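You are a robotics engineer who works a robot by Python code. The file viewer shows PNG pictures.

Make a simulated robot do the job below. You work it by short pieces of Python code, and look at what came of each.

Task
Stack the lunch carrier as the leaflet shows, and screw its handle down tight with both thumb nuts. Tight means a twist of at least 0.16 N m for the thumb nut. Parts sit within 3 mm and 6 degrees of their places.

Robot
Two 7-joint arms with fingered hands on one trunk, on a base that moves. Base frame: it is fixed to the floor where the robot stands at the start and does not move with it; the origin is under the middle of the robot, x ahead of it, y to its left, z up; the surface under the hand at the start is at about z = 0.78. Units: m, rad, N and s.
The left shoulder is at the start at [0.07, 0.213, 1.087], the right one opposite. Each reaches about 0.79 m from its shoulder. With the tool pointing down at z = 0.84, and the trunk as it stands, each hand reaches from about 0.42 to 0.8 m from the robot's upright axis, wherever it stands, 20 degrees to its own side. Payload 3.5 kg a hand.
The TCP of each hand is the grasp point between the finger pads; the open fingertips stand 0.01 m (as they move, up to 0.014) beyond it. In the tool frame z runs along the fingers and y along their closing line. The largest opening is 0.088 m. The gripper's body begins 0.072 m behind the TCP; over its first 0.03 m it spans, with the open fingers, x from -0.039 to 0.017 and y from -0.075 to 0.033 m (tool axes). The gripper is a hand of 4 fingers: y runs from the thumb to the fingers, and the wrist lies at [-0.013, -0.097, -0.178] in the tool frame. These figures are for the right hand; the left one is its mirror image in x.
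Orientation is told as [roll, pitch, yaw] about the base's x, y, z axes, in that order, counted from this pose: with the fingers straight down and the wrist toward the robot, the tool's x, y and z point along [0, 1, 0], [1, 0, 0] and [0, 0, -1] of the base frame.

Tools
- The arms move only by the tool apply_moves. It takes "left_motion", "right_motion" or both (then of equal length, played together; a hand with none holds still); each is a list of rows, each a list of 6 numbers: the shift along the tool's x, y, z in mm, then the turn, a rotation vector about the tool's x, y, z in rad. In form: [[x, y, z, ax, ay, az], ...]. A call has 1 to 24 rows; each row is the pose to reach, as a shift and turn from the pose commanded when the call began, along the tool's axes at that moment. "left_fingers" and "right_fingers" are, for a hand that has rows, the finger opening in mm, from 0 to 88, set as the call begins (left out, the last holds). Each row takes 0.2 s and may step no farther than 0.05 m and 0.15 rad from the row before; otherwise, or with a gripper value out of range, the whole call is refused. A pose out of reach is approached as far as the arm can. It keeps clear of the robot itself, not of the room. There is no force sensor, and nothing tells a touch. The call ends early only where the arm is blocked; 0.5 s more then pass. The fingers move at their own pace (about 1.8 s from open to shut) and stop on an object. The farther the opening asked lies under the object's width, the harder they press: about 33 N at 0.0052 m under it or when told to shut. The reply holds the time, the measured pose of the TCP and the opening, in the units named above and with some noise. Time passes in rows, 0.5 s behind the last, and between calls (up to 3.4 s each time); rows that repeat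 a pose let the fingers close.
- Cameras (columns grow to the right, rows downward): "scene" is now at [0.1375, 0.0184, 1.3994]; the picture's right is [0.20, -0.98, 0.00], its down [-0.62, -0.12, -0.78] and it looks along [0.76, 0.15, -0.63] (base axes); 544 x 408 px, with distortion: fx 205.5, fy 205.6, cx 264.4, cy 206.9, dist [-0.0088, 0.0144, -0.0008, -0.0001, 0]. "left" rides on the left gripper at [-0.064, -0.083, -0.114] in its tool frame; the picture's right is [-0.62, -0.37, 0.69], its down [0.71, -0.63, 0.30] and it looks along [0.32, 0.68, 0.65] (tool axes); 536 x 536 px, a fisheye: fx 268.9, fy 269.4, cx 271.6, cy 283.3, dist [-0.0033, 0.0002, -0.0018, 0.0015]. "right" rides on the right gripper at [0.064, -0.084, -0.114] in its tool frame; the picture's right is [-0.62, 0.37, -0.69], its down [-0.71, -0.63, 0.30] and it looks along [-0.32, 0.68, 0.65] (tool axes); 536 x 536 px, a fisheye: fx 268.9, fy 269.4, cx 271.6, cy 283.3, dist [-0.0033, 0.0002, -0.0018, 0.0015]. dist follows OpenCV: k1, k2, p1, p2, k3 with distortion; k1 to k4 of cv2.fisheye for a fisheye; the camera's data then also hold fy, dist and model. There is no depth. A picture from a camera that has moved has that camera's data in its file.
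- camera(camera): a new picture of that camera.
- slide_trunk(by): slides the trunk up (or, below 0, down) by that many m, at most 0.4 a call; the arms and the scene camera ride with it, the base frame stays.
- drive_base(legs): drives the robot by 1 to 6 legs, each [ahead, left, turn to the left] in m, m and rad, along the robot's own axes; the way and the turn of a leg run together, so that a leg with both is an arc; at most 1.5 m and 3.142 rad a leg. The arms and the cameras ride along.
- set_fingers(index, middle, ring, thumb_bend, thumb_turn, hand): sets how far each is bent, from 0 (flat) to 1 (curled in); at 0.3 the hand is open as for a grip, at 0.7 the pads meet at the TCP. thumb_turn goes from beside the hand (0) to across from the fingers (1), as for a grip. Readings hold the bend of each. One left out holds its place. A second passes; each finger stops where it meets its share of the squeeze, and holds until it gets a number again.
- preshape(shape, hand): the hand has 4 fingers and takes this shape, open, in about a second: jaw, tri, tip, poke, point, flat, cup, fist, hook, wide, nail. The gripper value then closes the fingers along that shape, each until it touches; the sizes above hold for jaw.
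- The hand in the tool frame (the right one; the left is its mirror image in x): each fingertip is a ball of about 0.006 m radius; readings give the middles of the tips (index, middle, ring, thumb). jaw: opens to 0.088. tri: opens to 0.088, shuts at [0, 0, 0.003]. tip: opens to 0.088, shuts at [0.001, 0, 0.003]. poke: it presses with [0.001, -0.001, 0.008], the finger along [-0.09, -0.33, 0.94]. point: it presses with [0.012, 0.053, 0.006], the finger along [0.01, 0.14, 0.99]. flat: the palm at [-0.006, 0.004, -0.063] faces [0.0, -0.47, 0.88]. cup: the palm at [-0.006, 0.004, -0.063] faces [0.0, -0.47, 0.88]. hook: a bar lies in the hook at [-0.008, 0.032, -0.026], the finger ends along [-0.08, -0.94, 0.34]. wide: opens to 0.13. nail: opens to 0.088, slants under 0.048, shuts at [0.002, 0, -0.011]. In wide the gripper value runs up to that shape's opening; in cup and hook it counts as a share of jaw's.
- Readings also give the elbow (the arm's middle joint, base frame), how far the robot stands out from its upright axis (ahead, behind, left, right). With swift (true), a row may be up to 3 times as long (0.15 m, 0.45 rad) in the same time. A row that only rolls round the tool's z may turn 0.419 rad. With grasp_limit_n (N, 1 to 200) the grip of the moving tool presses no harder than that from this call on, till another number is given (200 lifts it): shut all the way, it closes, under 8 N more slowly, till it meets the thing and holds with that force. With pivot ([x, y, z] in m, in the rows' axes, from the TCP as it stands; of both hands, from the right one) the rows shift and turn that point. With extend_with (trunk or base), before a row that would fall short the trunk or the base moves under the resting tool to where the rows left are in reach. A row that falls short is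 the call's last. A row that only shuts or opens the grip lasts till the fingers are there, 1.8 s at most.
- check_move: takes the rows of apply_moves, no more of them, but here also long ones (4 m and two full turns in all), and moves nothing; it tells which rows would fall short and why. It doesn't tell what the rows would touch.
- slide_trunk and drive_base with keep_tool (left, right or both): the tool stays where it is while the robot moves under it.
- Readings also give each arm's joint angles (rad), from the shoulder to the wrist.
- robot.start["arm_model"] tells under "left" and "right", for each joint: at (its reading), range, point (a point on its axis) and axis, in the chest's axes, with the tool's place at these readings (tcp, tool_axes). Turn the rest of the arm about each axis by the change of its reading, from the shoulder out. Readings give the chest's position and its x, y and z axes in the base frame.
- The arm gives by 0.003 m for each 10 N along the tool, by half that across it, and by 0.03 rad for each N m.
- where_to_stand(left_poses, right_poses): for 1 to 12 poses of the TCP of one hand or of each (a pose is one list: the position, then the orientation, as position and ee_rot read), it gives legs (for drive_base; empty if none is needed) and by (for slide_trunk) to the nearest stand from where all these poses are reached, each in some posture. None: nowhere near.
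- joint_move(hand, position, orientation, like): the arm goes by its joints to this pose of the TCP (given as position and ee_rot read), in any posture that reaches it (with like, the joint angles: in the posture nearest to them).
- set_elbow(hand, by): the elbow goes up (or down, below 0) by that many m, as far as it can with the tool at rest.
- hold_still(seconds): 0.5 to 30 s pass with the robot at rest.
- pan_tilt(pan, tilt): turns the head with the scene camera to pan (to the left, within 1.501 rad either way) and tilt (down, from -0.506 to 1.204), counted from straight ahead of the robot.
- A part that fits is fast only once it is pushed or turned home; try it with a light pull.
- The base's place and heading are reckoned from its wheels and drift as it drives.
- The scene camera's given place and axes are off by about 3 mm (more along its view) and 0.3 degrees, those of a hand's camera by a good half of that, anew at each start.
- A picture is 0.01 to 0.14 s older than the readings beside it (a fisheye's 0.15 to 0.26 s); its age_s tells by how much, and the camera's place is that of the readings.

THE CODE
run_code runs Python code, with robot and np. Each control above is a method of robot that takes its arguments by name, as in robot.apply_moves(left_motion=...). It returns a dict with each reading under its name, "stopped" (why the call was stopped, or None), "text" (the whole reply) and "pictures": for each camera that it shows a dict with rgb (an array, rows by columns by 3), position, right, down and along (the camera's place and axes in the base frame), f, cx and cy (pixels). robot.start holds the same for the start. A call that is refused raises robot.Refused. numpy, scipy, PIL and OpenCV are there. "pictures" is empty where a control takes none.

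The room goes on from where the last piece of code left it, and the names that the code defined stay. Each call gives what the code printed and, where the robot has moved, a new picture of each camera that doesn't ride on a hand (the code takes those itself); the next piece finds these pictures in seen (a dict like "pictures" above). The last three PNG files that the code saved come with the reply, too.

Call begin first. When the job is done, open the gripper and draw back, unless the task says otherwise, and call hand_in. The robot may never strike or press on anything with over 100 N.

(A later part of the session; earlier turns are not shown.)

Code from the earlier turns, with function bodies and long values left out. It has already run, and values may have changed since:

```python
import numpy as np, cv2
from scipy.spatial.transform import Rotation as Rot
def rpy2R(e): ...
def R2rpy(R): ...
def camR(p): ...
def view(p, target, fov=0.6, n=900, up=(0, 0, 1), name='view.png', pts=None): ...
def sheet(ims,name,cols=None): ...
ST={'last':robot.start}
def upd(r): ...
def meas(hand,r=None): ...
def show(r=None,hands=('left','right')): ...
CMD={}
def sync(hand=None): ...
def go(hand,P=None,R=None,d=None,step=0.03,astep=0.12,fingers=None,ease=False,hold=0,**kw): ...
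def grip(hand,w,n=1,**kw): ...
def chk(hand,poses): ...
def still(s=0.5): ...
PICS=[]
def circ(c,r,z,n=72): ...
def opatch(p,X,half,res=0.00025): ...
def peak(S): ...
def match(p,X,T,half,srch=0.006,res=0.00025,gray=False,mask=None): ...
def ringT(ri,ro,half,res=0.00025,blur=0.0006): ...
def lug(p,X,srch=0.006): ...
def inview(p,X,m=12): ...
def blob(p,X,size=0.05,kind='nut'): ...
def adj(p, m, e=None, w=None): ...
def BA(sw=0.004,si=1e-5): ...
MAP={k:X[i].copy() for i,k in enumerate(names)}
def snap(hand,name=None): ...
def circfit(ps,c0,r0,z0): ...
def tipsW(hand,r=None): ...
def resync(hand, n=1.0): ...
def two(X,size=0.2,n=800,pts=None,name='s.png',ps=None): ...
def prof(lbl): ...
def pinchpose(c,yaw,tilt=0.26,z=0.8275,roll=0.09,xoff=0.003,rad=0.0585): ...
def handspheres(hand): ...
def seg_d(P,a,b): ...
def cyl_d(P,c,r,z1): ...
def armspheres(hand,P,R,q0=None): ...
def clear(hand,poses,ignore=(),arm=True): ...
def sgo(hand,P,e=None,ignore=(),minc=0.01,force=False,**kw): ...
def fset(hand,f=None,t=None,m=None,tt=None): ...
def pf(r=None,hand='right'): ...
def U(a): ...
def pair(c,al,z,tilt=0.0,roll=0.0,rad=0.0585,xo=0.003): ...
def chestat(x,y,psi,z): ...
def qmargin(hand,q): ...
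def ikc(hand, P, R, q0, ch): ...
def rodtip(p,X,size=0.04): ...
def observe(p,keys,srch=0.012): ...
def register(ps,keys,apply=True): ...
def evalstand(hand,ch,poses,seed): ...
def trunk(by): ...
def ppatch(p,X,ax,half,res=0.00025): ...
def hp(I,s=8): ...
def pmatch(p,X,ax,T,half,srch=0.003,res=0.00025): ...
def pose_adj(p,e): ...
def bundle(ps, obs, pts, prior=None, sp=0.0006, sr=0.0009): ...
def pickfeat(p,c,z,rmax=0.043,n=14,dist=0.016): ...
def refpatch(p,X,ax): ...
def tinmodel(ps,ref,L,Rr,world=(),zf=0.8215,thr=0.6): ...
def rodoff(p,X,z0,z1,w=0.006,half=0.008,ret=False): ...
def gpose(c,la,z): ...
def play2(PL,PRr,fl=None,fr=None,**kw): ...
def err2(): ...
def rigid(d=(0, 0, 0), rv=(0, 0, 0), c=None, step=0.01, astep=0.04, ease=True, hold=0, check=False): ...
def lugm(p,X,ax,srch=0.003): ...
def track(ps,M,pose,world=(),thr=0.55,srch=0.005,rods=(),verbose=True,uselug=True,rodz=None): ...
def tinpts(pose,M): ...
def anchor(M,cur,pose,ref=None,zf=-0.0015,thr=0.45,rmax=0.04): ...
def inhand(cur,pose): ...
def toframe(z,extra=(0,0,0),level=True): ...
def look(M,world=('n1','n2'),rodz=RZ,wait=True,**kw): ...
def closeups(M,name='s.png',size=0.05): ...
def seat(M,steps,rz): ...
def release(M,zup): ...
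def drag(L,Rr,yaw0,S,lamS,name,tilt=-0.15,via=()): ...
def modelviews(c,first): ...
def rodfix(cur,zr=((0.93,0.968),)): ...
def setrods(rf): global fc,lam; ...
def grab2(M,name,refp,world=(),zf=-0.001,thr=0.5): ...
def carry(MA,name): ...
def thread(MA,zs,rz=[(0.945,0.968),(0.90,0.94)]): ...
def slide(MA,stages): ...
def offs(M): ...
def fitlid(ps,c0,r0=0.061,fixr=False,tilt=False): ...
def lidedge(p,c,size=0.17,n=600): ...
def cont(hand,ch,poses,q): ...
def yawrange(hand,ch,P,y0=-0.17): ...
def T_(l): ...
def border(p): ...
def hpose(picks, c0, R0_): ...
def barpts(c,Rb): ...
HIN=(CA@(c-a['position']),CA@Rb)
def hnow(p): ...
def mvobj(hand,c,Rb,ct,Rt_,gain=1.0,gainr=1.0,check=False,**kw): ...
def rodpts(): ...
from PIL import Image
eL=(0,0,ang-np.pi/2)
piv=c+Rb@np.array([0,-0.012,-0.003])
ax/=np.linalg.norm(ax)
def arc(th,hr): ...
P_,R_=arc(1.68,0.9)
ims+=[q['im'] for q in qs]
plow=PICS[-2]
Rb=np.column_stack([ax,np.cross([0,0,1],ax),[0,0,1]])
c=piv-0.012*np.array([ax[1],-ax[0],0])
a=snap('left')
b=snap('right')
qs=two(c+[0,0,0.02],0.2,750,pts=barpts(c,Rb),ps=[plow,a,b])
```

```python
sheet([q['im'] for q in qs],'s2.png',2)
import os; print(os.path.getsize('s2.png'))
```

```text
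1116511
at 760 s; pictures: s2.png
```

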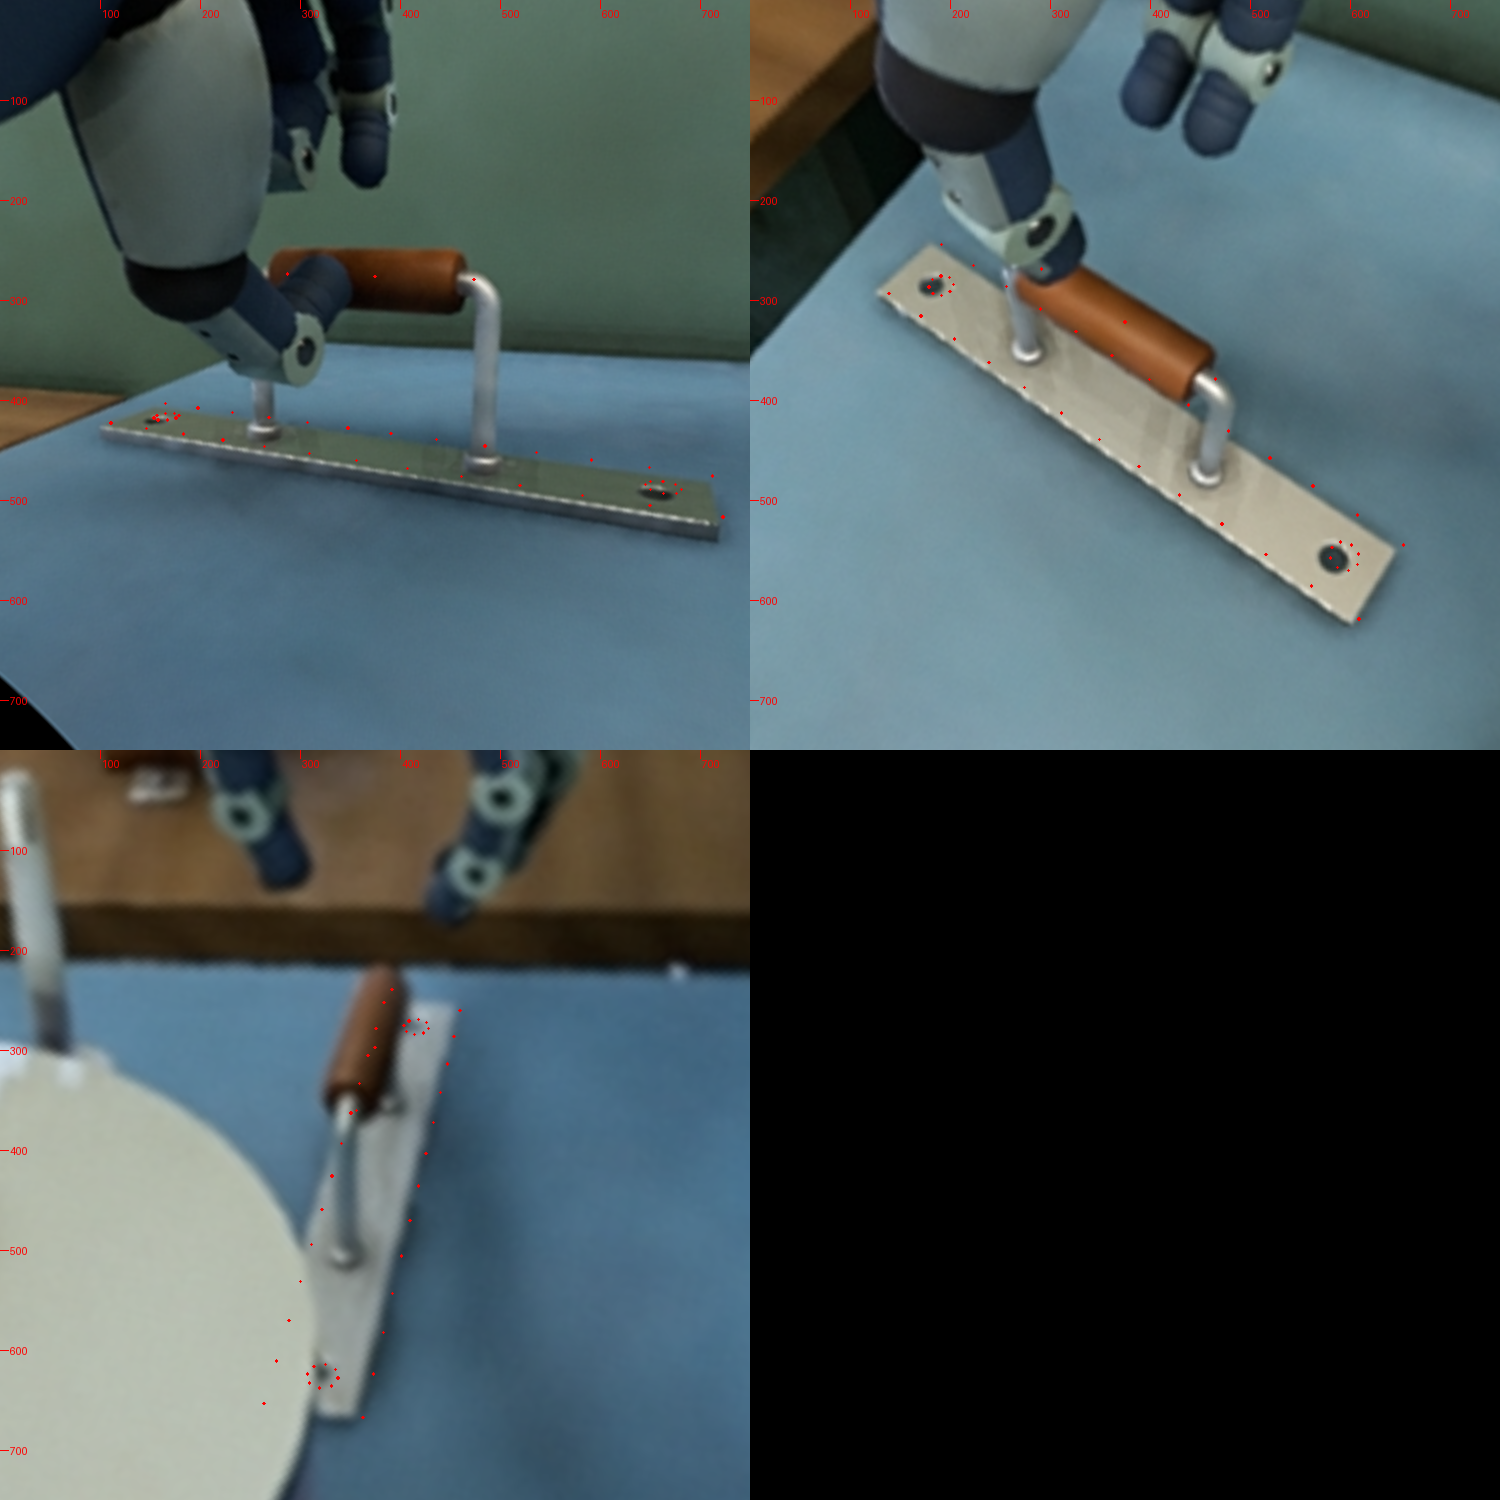

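```python
HL,HR=(0.072,0,0),(-0.072,0,0); LN,LF,RN,RF=(0.083,0.012,0),(0.083,-0.012,0),(-0.083,0.012,0),(-0.083,-0.012,0)
picks=[(qs[0],HL,(156,418)),(qs[0],HR,(656,492)),(qs[0],RN,(718,523)),(qs[0],LN,(101,427)),(qs[0],RF,(712,482)),
(qs[1],HL,(181,287)),(qs[1],HR,(583,558)),(qs[1],LN,(126,292)),(qs[1],LF,(180,243)),(qs[1],RN,(603,624)),(qs[1],RF,(646,550)),
(qs[2],HR,(320,623)),(qs[2],RF,(355,665)),(qs[2],LF,(455,255))]
c,Rb=hpose(picks,c,Rb)
ang=np.arctan2(Rb[1,0],Rb[0,0]); print(c,Rb,np.degrees(ang))
Rb=Rot.from_euler('z',ang).as_matrix()
wc=c+[0,0,0.046]
print(ST['last']['left_fingertips'])
eL=(0,0,ang-np.pi/2); RL=rpy2R(eL)
Pg=wc-RL@np.array([0,-0.001,0.003])+[0,0,-0.003]
print(Pg)
go('left',Pg+[0,0,0.02],RL,ease=True)
go('left',Pg,RL,step=0.007,hold=1)
still(0.5)
print(meas('left')[0]-CMD['left'][0],tipsW('left').round(4),wc)
a=snap('left'); b=snap('right')
qs=two(wc,0.09,800,pts=np.vstack([barpts(c,Rb),tipsW('left')]))
```

```text
res mm [ 0.4 -0.5  0.3  0.1 -0.3  0.2  0.1 -1.3 -1.5 -0.3  0.3  0.2  0.9  0.5  1.   1.1  0.8  0.8 -0.7 -0.4 -0.3 -0.5 -1.1  0.1  0.4 -0.2 -0.7 -0.1]
[0.822  0.5951 0.785 ] [[ 0.0676 -0.9977 -0.0092]
 [ 0.9977  0.0677 -0.0095]
 [ 0.0101 -0.0086  0.9999]] 86.12277999504013
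[[-0.0062, 0.0213, 0.0036], [0.0067, 0.0191, 0.0044], [0.0215, -0.0055, -0.046], [0.0, -0.0196, 0.0022]]
[0.823  0.5951 0.831 ]
[ 0.0022 -0.0009 -0.0015] [[0.8461 0.5866 0.8259]
 [0.8447 0.5996 0.8251]
 [0.821  0.616  0.8755]
 [0.8056 0.5955 0.8273]] [0.822  0.5951 0.831 ]
at 763 s; pictures: scene, s.png
```

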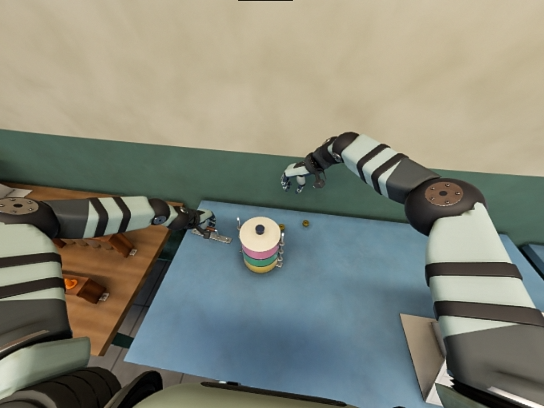

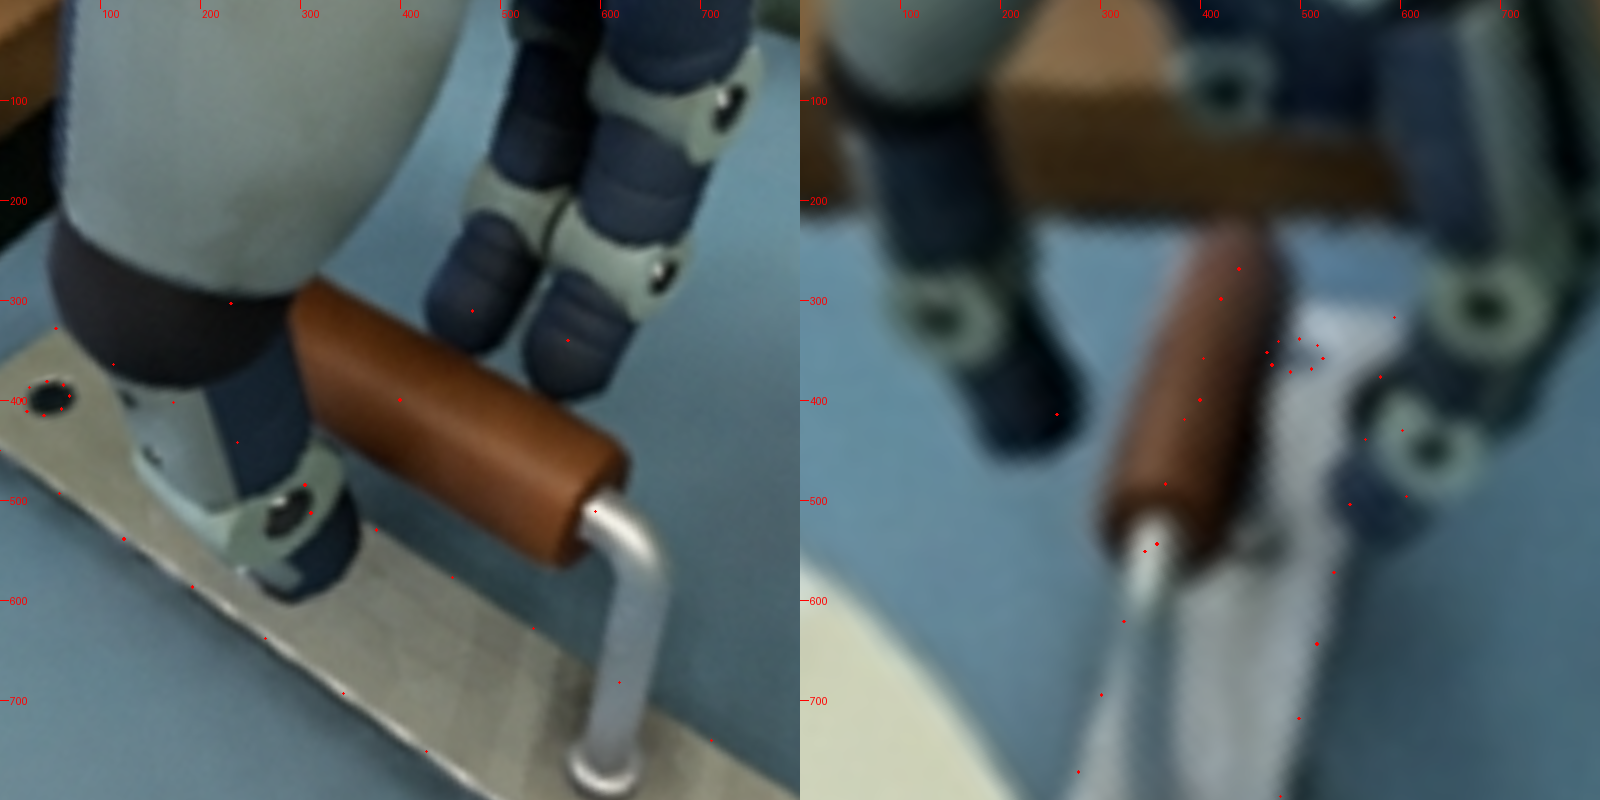

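```python
go('left',d=[-0.002,0,0.0005],hold=1)
grip('left',0,5,grasp_limit_n=8)
still(0.5)
print(ST['last']['left_width'],ST['last']['left_fingertips'],meas('left')[0]-CMD['left'][0])
a=snap('left'); b=snap('right')
qs=two(c+[0,0,0.025],0.19,700,pts=barpts(c,Rb),name=None); ims=[q['im'] for q in qs]
go('left',d=[0,0,0.015],step=0.005)
still(2)
print(ST['last']['left_width'],ST['last']['left_fingertips'],meas('left')[0]-CMD['left'][0])
a=snap('left'); b=snap('right')
qs=two(c+[0,0,0.04],0.19,700,pts=barpts(c+[0,0,0.015],Rb),name=None); ims+=[q['im'] for q in qs]
sheet(ims,'s.png',2)
```

```text
0.0122 [[-0.0069, 0.0111, 0.0027], [0.0073, 0.0097, 0.0031], [0.0208, -0.0048, -0.0539], [0.0003, -0.0128, 0.0025]] [ 0.0015 -0.0014 -0.0023]
0.0121 [[-0.0069, 0.0111, 0.0027], [0.0078, 0.0103, 0.0027], [0.0209, -0.0036, -0.0543], [0.0003, -0.0128, 0.0025]] [ 0.0015 -0.0015 -0.0013]
at 769 s; pictures: scene, s.png
```

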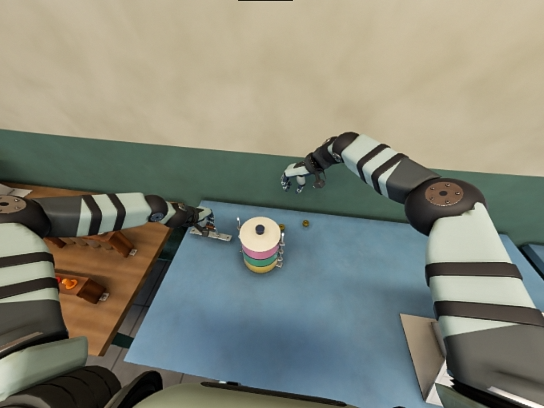

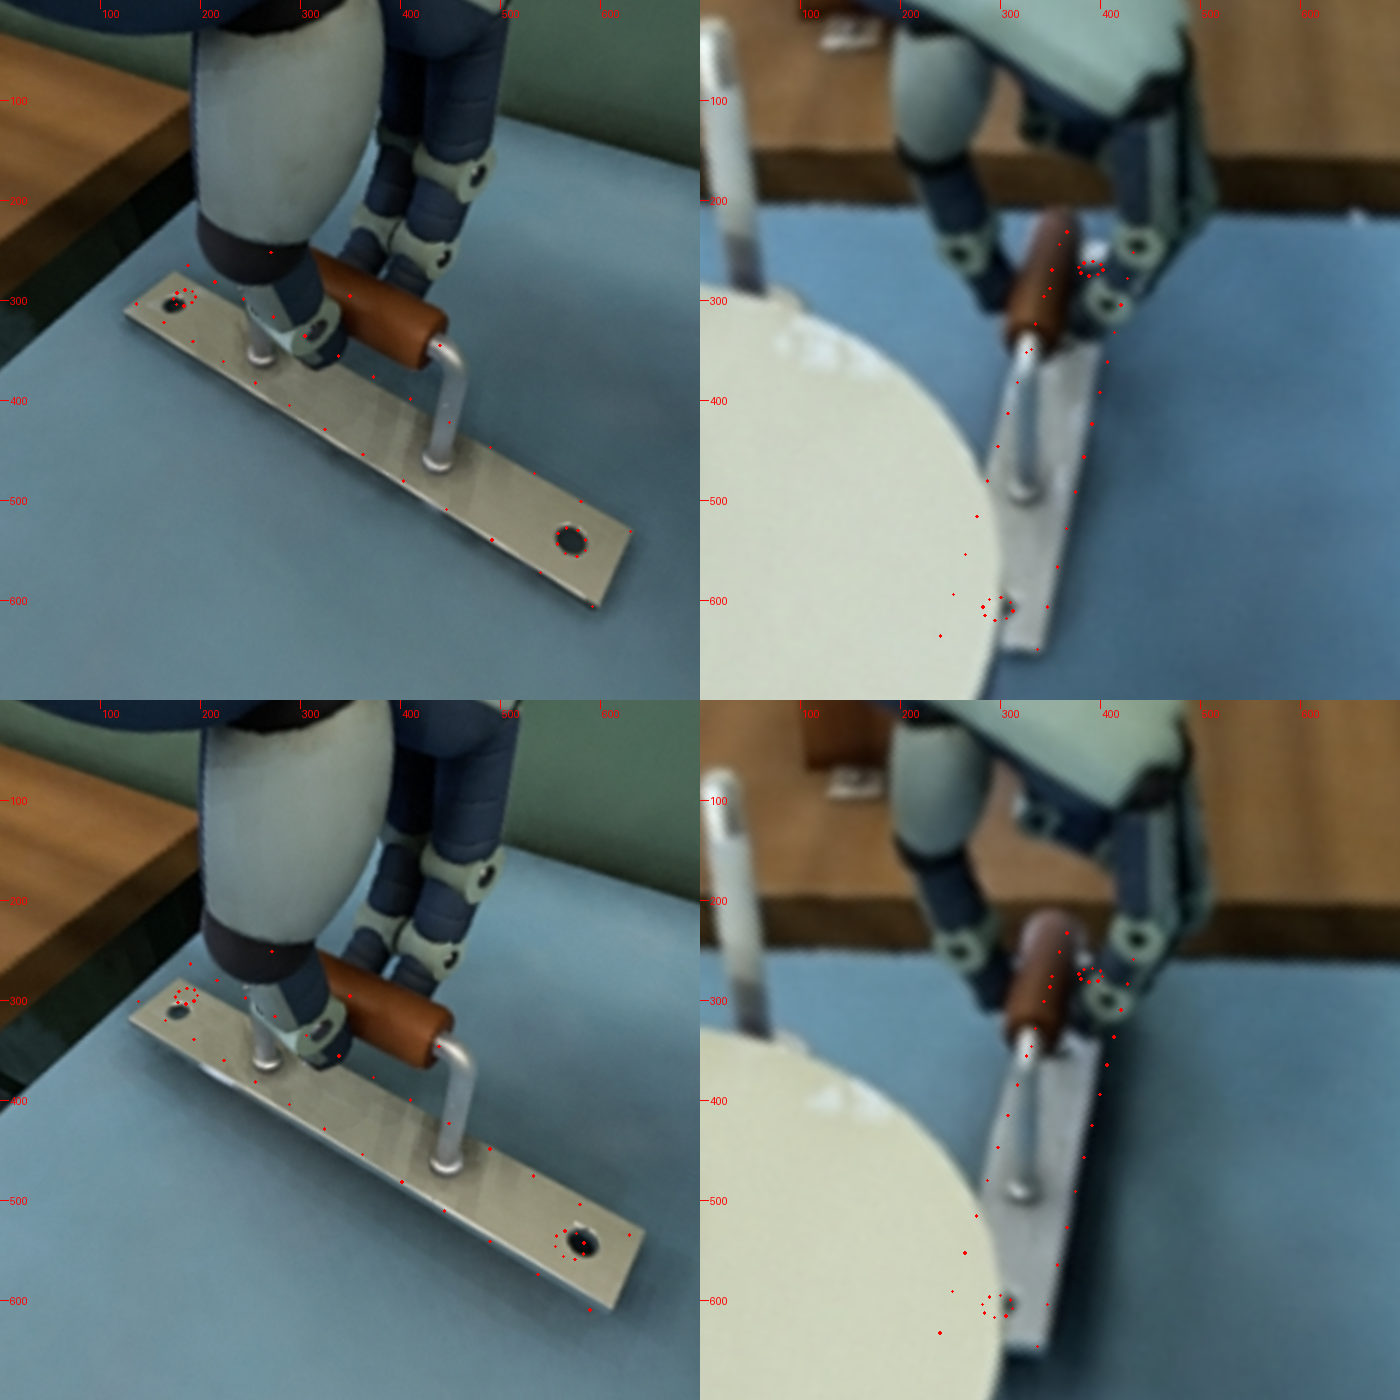

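```python
a0=PICS[-2]
still(4)
go('left',d=[0,0,0.025],step=0.008)
still(1)
print(ST['last']['left_width'],ST['last']['left_fingertips'],meas('left')[0]-CMD['left'][0])
a=snap('left'); b=snap('right')
c1=c+[0,0,0.039]
a0v=dict(a); a0v['rgb']=a0['rgb']
qs=two(c1+[0,0,0.015],0.19,900,ps=[a,b],name=None)
q0=two(c1+[0,0,0.015],0.19,900,ps=[a0v],name=None)
sheet([q['im'] for q in qs],'s.png',2)
import cv2
A=np.array(q0[0]['im']).astype(np.float32); B=np.array(qs[0]['im']).astype(np.float32)
Image.fromarray(np.dstack([A.mean(2),B.mean(2),B.mean(2)]).astype(np.uint8)).save('d.png')
```

```text
0.0126 [[-0.0069, 0.0111, 0.0027], [0.0078, 0.0103, 0.0027], [0.0209, -0.0036, -0.0543], [0.0003, -0.0128, 0.0025]] [ 0.0009  0.0015 -0.0003]
at 776 s; pictures: scene, s.png, d.png
```

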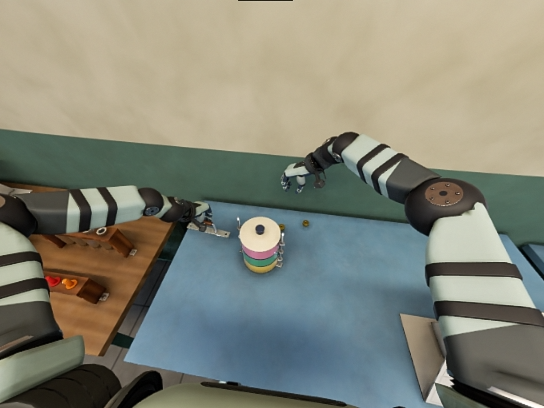

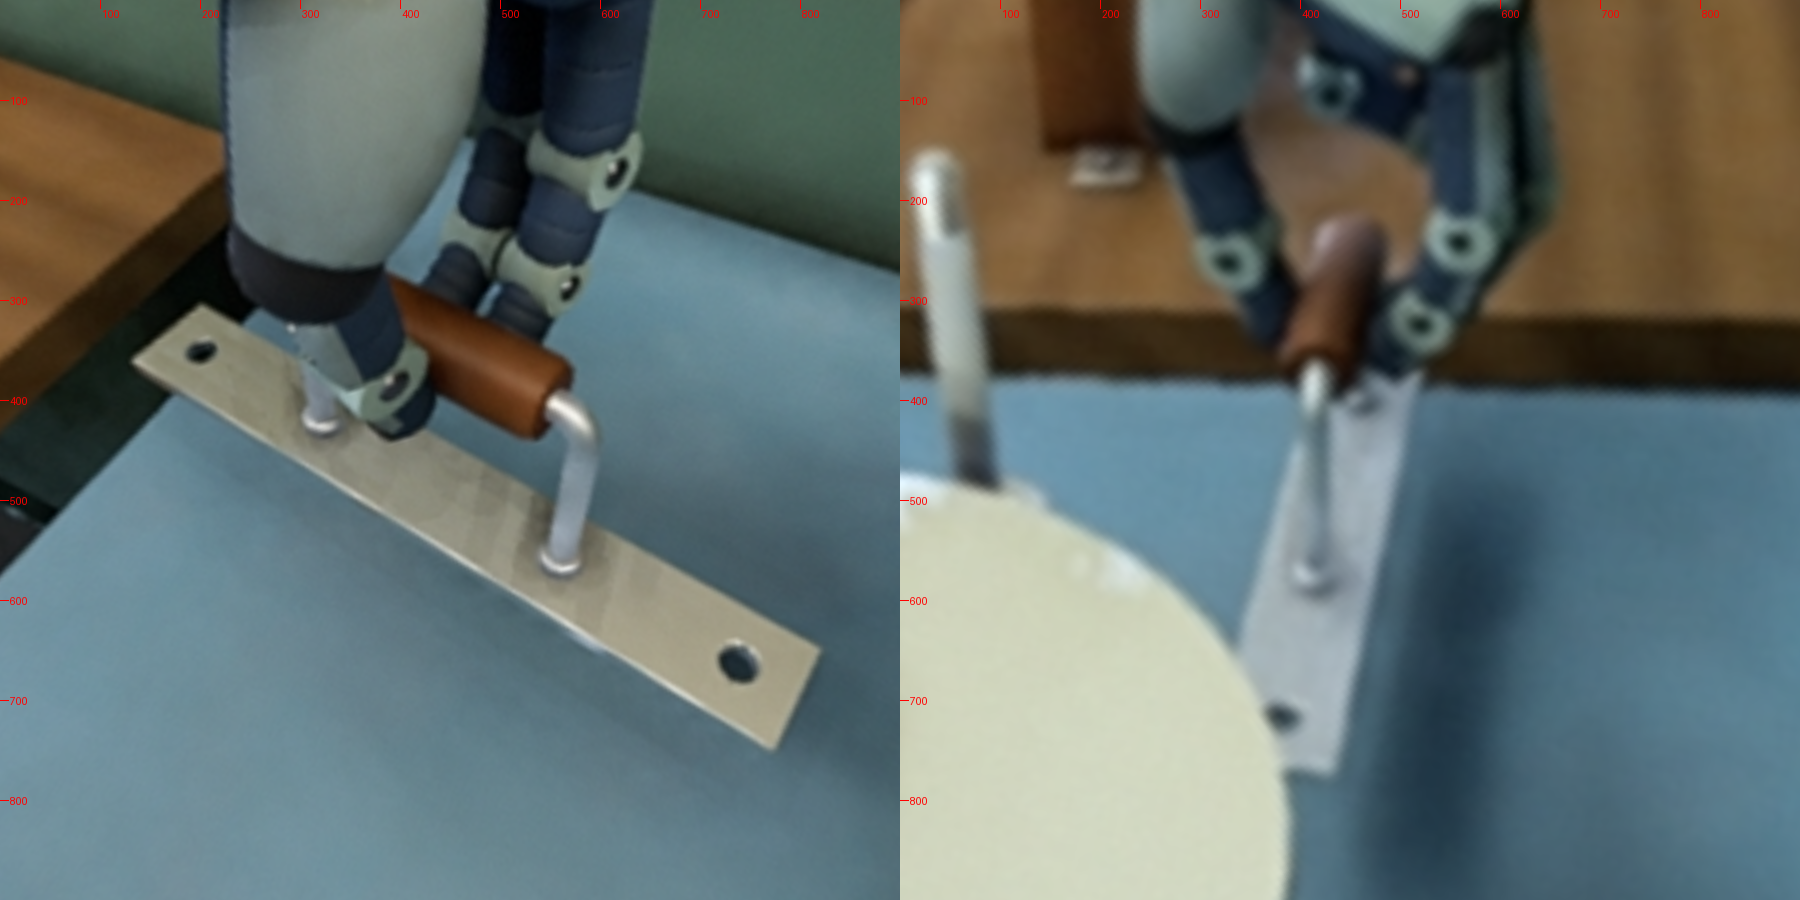

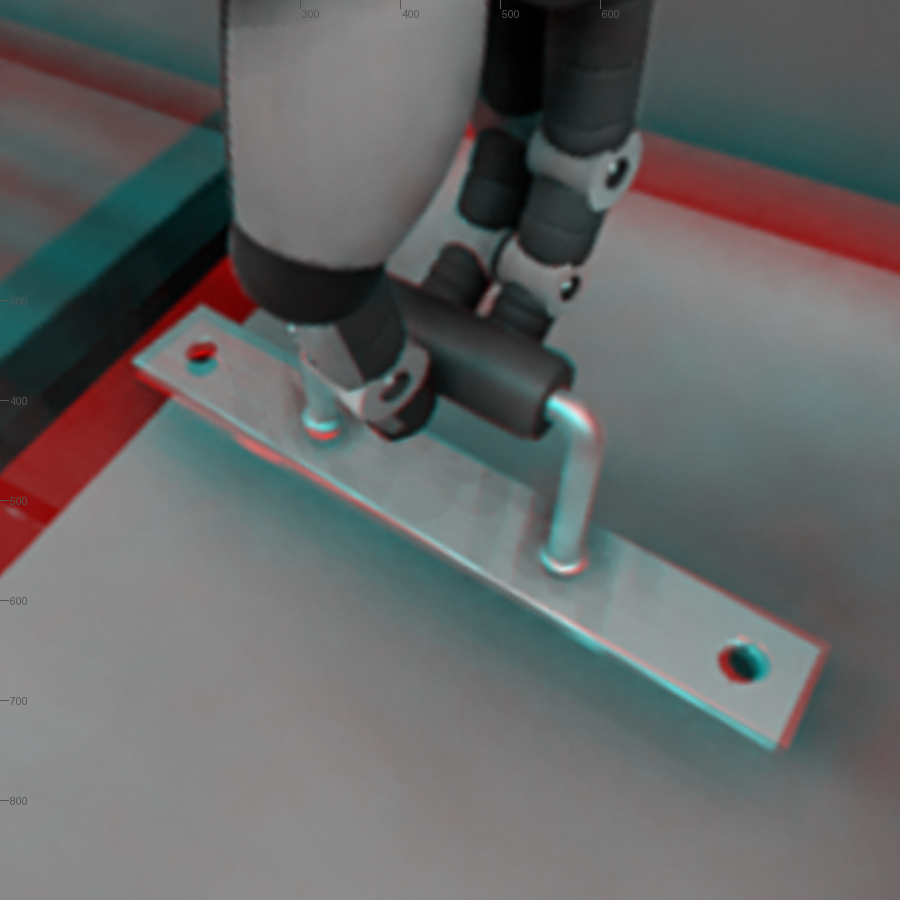

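```python
picks=[(qs[0],HL,(201,351)),(qs[0],HR,(739,662)),(qs[0],LN,(131,360)),(qs[0],LF,(201,304)),(qs[0],RN,(774,749)),(qs[0],RF,(821,650)),(qs[1],HR,(381,716)),(qs[1],RF,(436,774))]
c,Rb=hpose(picks,c1,Rb); print(c,R2rpy(Rb) if 0 else Rb.round(3))
def sethin(p,c,Rb):
    global HIN
    C=camR(p); HIN=(C@(c-p['position']),C@Rb)
sethin(a,c,Rb)
print(chk('left',[(CMD['left'][0]+[0,0,0.185],RL)]))
go('left',d=[0,0,0.09],step=0.012,ease=True)
print(ST['last']['left_width'])
if ST['last']['left_width']>0.008:
    go('left',d=[0,0,0.095],step=0.012,ease=True)
print(ST['last']['left_width'])
sgo('right',np.array([0.90,0.20,1.02]),(0,-0.1,1.1))
sgo('right',np.array([0.825,0.17,0.99]),(0,-0.15,1.0))
still(0.5)
a=snap('left'); b=snap('right')
c,Rb=hnow(a); print(c,Rb.round(3))
qs=two(c+[0,0,0.015],0.19,900,pts=barpts(c,Rb))
```

```text
res mm [-0.4 -0.3  0.7  0.4  0.1 -0.3  0.2  0.4 -0.1 -0.3 -0.6 -0.6 -0.2  0.9 -0.3 -0.6]
[0.819  0.5968 0.8276] [[ 0.031 -0.998  0.046]
 [ 0.999  0.031 -0.009]
 [ 0.007  0.046  0.999]]
every row is in reach
every row is in reach
left fingertips at the last pose, as now bent (base frame): [[0.831, 0.588, 1.053], [0.831, 0.603, 1.053], [0.818, 0.617, 1.111], [0.808, 0.596, 1.054]]
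0.0126
0.0126
[0.8197 0.5945 1.0136] [[ 0.031 -0.999  0.045]
 [ 0.999  0.031 -0.009]
 [ 0.008  0.045  0.999]]
at 786 s; pictures: scene, s.png
```

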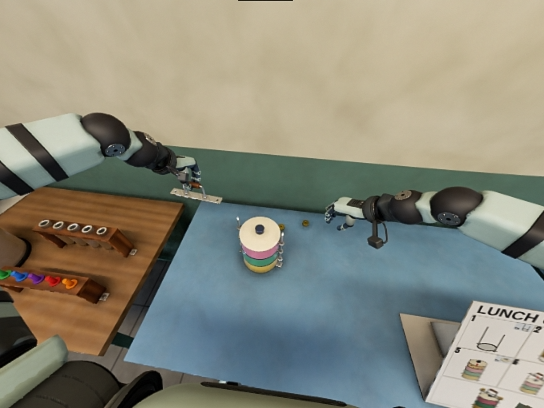

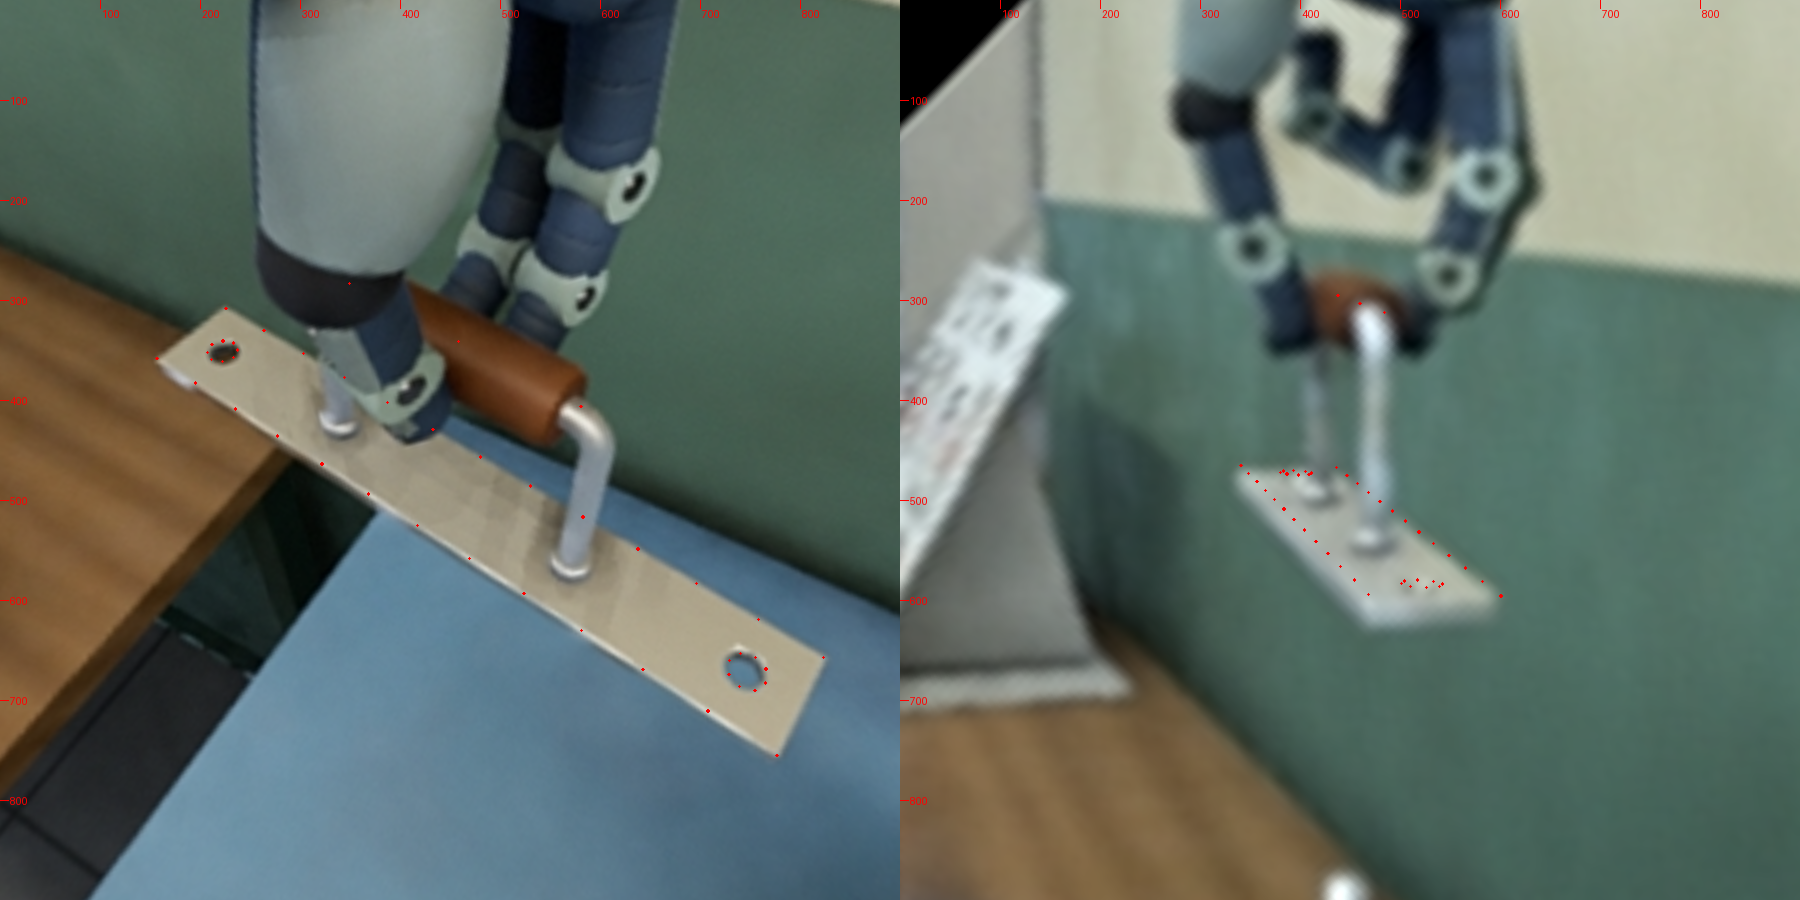

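```python
def rodframe():
    R_=np.array(MAP['rodR'])[:2]; L_=np.array(MAP['rodL'])[:2]; d=L_-R_; an=np.arctan2(d[1],d[0])
    return (R_+L_)/2,Rot.from_euler('z',an).as_matrix(),an
m_,Rt,an=rodframe(); print(m_,np.degrees(an))
mvobj('left',c,Rb,np.r_[m_,1.012],Rt,step=0.012,astep=0.02,ease=True)
still(1)
print(ST['last']['left_width'])
a=snap('left'); b=snap('right')
c,Rb=hnow(a); print(c,Rb.round(3))
rp=np.array([np.r_[np.array(MAP[k])[:2],z] for k in ('rodR','rodL') for z in np.arange(0.94,0.983,0.007)])
qs=two(c+[0,0,-0.015],0.2,950,pts=np.vstack([barpts(c,Rb),rp]))
show(hands=('left','right'))
```

```text
[0.7764 0.3816] 80.89761814296563
0.0111
[0.776  0.3834 1.0121] [[ 0.156 -0.988  0.001]
 [ 0.988  0.156  0.002]
 [-0.003  0.     1.   ]]
left p [0.7769 0.3844 1.0551] rpy [-0.012 -0.048 -0.191] w 0.0111 q [ 2.346  0.475  1.077  2.084  0.922  0.122 -0.284] elb [0.5346 0.6195 1.3547]
right p [0.825  0.1683 0.9885] rpy [ 0.001 -0.148  1.005] w 0.0228 q [ 2.021  1.     1.08   1.976  0.583 -0.082 -1.407] elb [ 0.5978 -0.1499  1.2382]
t 794.6 base [0.3027, 0.2578, 0.13] chest [0.3045, 0.2602, 1.1705]
at 795 s; pictures: scene, s.png
```

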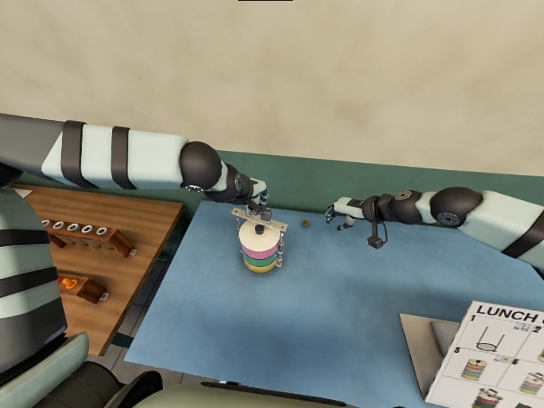

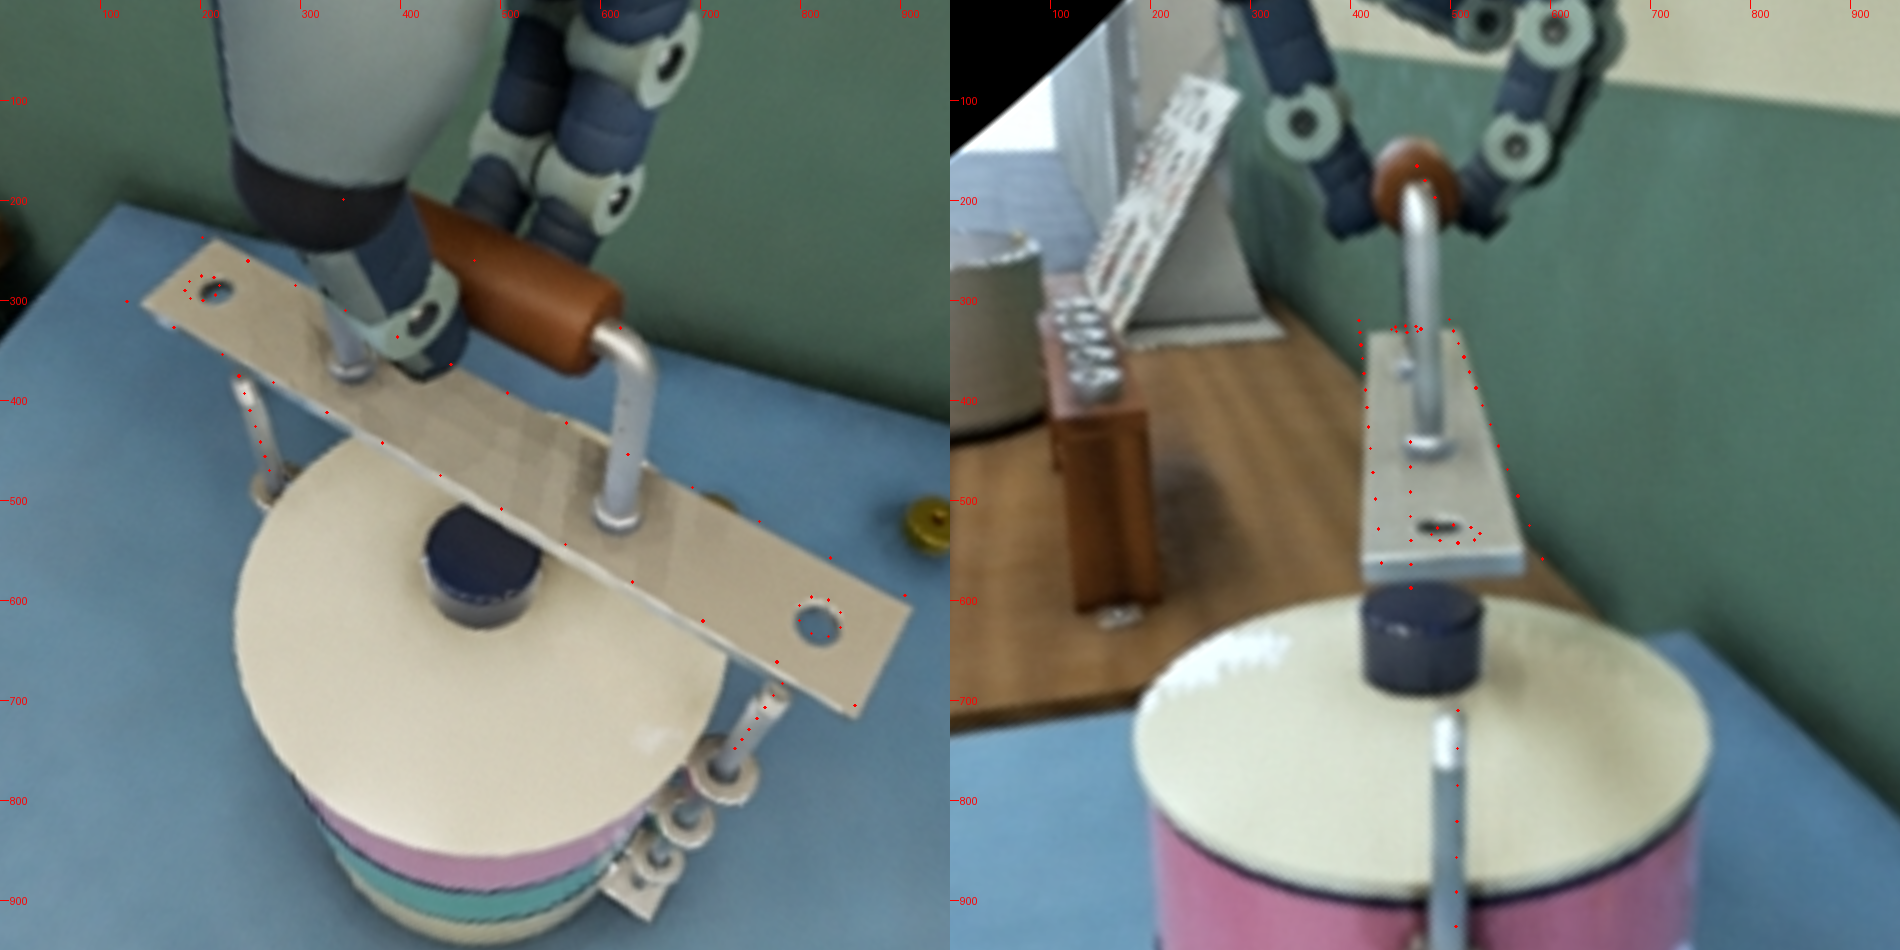

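```python
picks=[(qs[0],HL,(216,290)),(qs[0],HR,(819,623)),(qs[0],LN,(140,301)),(qs[0],LF,(216,239)),(qs[0],RN,(858,716)),(qs[0],RF,(914,607)),
(qs[1],HR,(491+9,526)),(qs[1],RF,(574+9,553)),(qs[1],RN,(412+9,561)),(qs[1],LN,(417+5,332)),(qs[1],LF,(510+5,329))]
c,Rb=hpose(picks,c,Rb); print(c,Rb.round(3)); sethin(a,c,Rb)
sgo('right',np.array([0.84,0.25,0.95]),(0,-0.15,1.0))
mvobj('left',c,Rb,np.r_[m_,1.000],Rt,step=0.004,astep=0.01,ease=True)
still(1.5)
def look4(n=700,size=0.06):
    global a,b,c,Rb,q4
    a=snap('left'); b=snap('right'); c,Rb=hnow(a)
    pts=np.vstack([barpts(c,Rb),rp])
    X=[c+Rb@np.array(m)+[0,0,-0.008] for m in (HL,HR)]
    q4=two(X[0],size*1.2,n,pts=pts,name=None)+two(X[1],size,n,pts=pts,name=None)
    sheet([q['im'] for q in q4],'s.png',2)
    print('w',ST['last']['left_width'],'err',meas('left')[0]-CMD['left'][0],'c',c)
look4()
```

```text
res mm [ 0.1 -0.2  0.9 -0.1  0.7  0.3  0.4 -0.1 -0.4 -0.4 -0.5 -0.8 -0.6  0.9 -0.1 -0.  -0.2 -0.4 -0.2 -0.2 -0.7 -0.2]
[0.7765 0.3823 1.0115] [[ 0.185 -0.983 -0.021]
 [ 0.982  0.184  0.028]
 [-0.024 -0.026  0.999]]
w 0.011 err [ 0.0001  0.0028 -0.    ] c [0.7767 0.3825 0.9995]
at 800 s; pictures: scene, s.png
```

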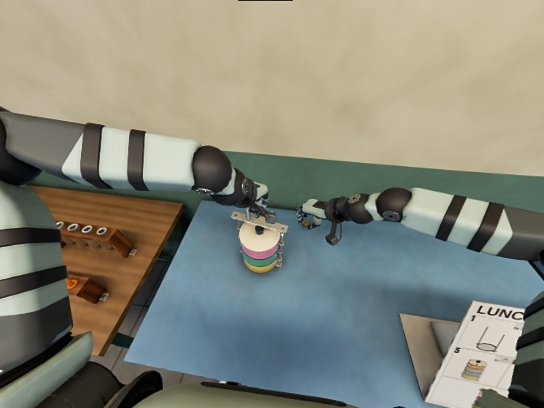

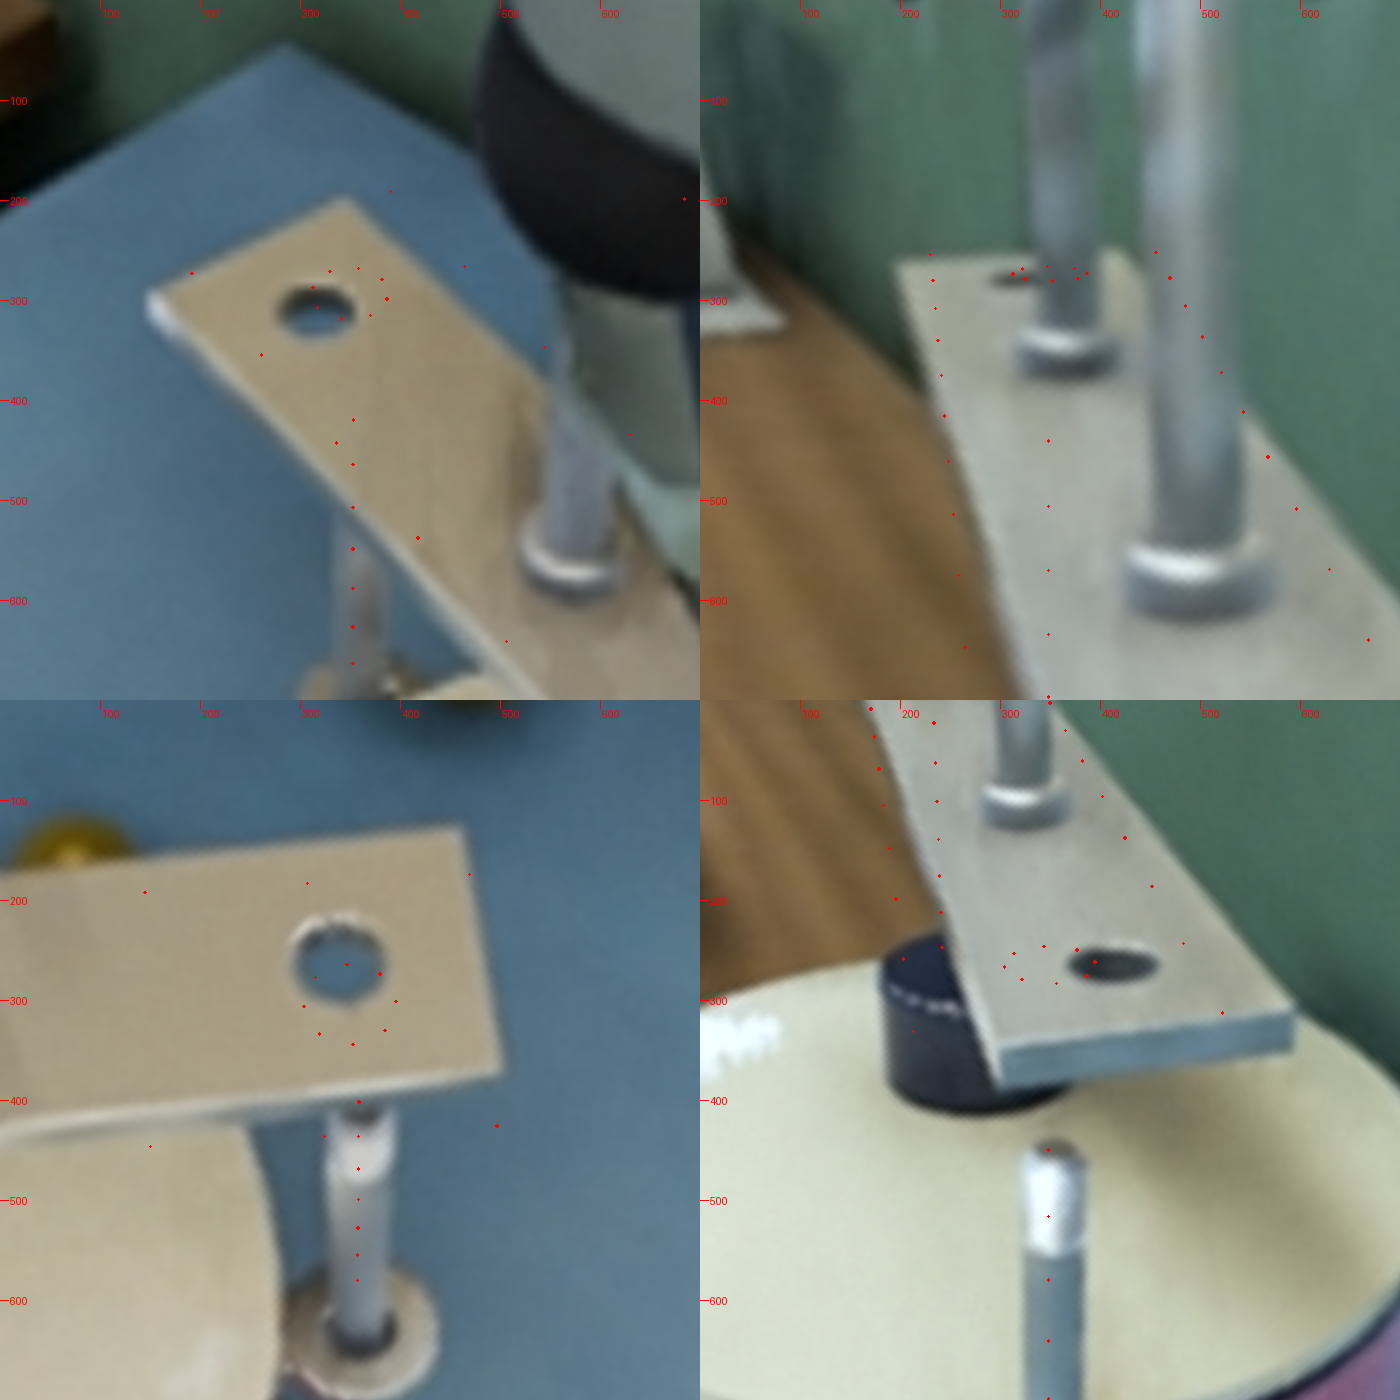

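```python
picks=[(q4[0],HL,(316,310)),(q4[0],LN,(147,290)),(q4[0],LF,(347,196)),(q4[1],LN,(193,263)),(q4[1],LF,(425,248)),
(q4[2],HR,(339,259)),(q4[2],RN,(504,373)),(q4[2],RF,(463,124)),(q4[3],HR,(413,264)),(q4[3],RN,(301,346)),(q4[3],RF,(595,309))]
c,Rb=hpose(picks,c,Rb); print(c,Rb.round(3),np.degrees(np.arctan2(Rb[1,0],Rb[0,0]))); sethin(a,c,Rb)
print(ST['last']['left_fingertips'],ST['last']['left_bend'])
ims=[]
for i in range(6):
    still(0.5 if i<4 else 2)
    a=snap('left'); c_,Rb_=hnow(a)
    q=view(a,c_,fov=0.95,n=600,name=None,pts=barpts(c_,Rb_)); ims.append(q['im'])
    print(ST['last']['time'],ST['last']['left_width'],ST['last']['left_fingertips'],ST['last']['left_bend'])
sheet(ims,'s.png',3)
```

```text
res mm [ 0.2 -0.3  0.9  0.5  0.4  0.2 -0.4 -0.4 -0.9 -0.2  0.5 -0.5 -0.6 -0.6 -0.9 -0.4  0.   0.7 -0.8 -0.  -0.1 -0. ]
[0.7775 0.3823 0.9992] [[ 0.095 -0.995 -0.034]
 [ 0.995  0.095 -0.003]
 [ 0.007 -0.034  0.999]] 84.55922817293424
[[-0.0069, 0.0111, 0.0027], [0.0075, 0.0101, 0.0027], [0.0209, -0.0036, -0.0543], [-0.0001, -0.0134, 0.003]] [0.66, 0.67, 1.0, 0.65, 1.0]
800.7 0.011 [[-0.0069, 0.0111, 0.0027], [0.0075, 0.0101, 0.0027], [0.0209, -0.0036, -0.0543], [-0.0001, -0.0134, 0.003]] [0.66, 0.67, 1.0, 0.65, 1.0]
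801.2 0.0125 [[-0.0069, 0.0111, 0.0027], [0.0077, 0.0093, 0.0033], [0.0209, -0.0036, -0.0543], [0.0011, -0.0132, 0.0018]] [0.66, 0.67, 1.0, 0.64, 1.0]
801.7 0.0121 [[-0.0069, 0.0111, 0.0027], [0.0077, 0.0093, 0.0033], [0.0209, -0.0036, -0.0543], [0.0011, -0.0132, 0.0018]] [0.66, 0.67, 1.0, 0.64, 1.0]
802.2 0.0121 [[-0.0069, 0.0111, 0.0027], [0.0077, 0.0093, 0.0033], [0.0209, -0.0036, -0.0543], [0.0011, -0.0132, 0.0018]] [0.66, 0.67, 1.0, 0.64, 1.0]
804.2 0.012 [[-0.0069, 0.0111, 0.0027], [0.0072, 0.01, 0.0037], [0.0209, -0.0036, -0.0543], [-0.0008, -0.0129, 0.0025]] [0.66, 0.67, 1.0, 0.64, 1.0]
806.2 0.012 [[-0.0069, 0.0111, 0.0027], [0.0072, 0.01, 0.0037], [0.0209, -0.0036, -0.0543], [-0.0008, -0.0129, 0.0025]] [0.66, 0.67, 1.0, 0.64, 1.0]
at 806 s; pictures: scene, s.png
```

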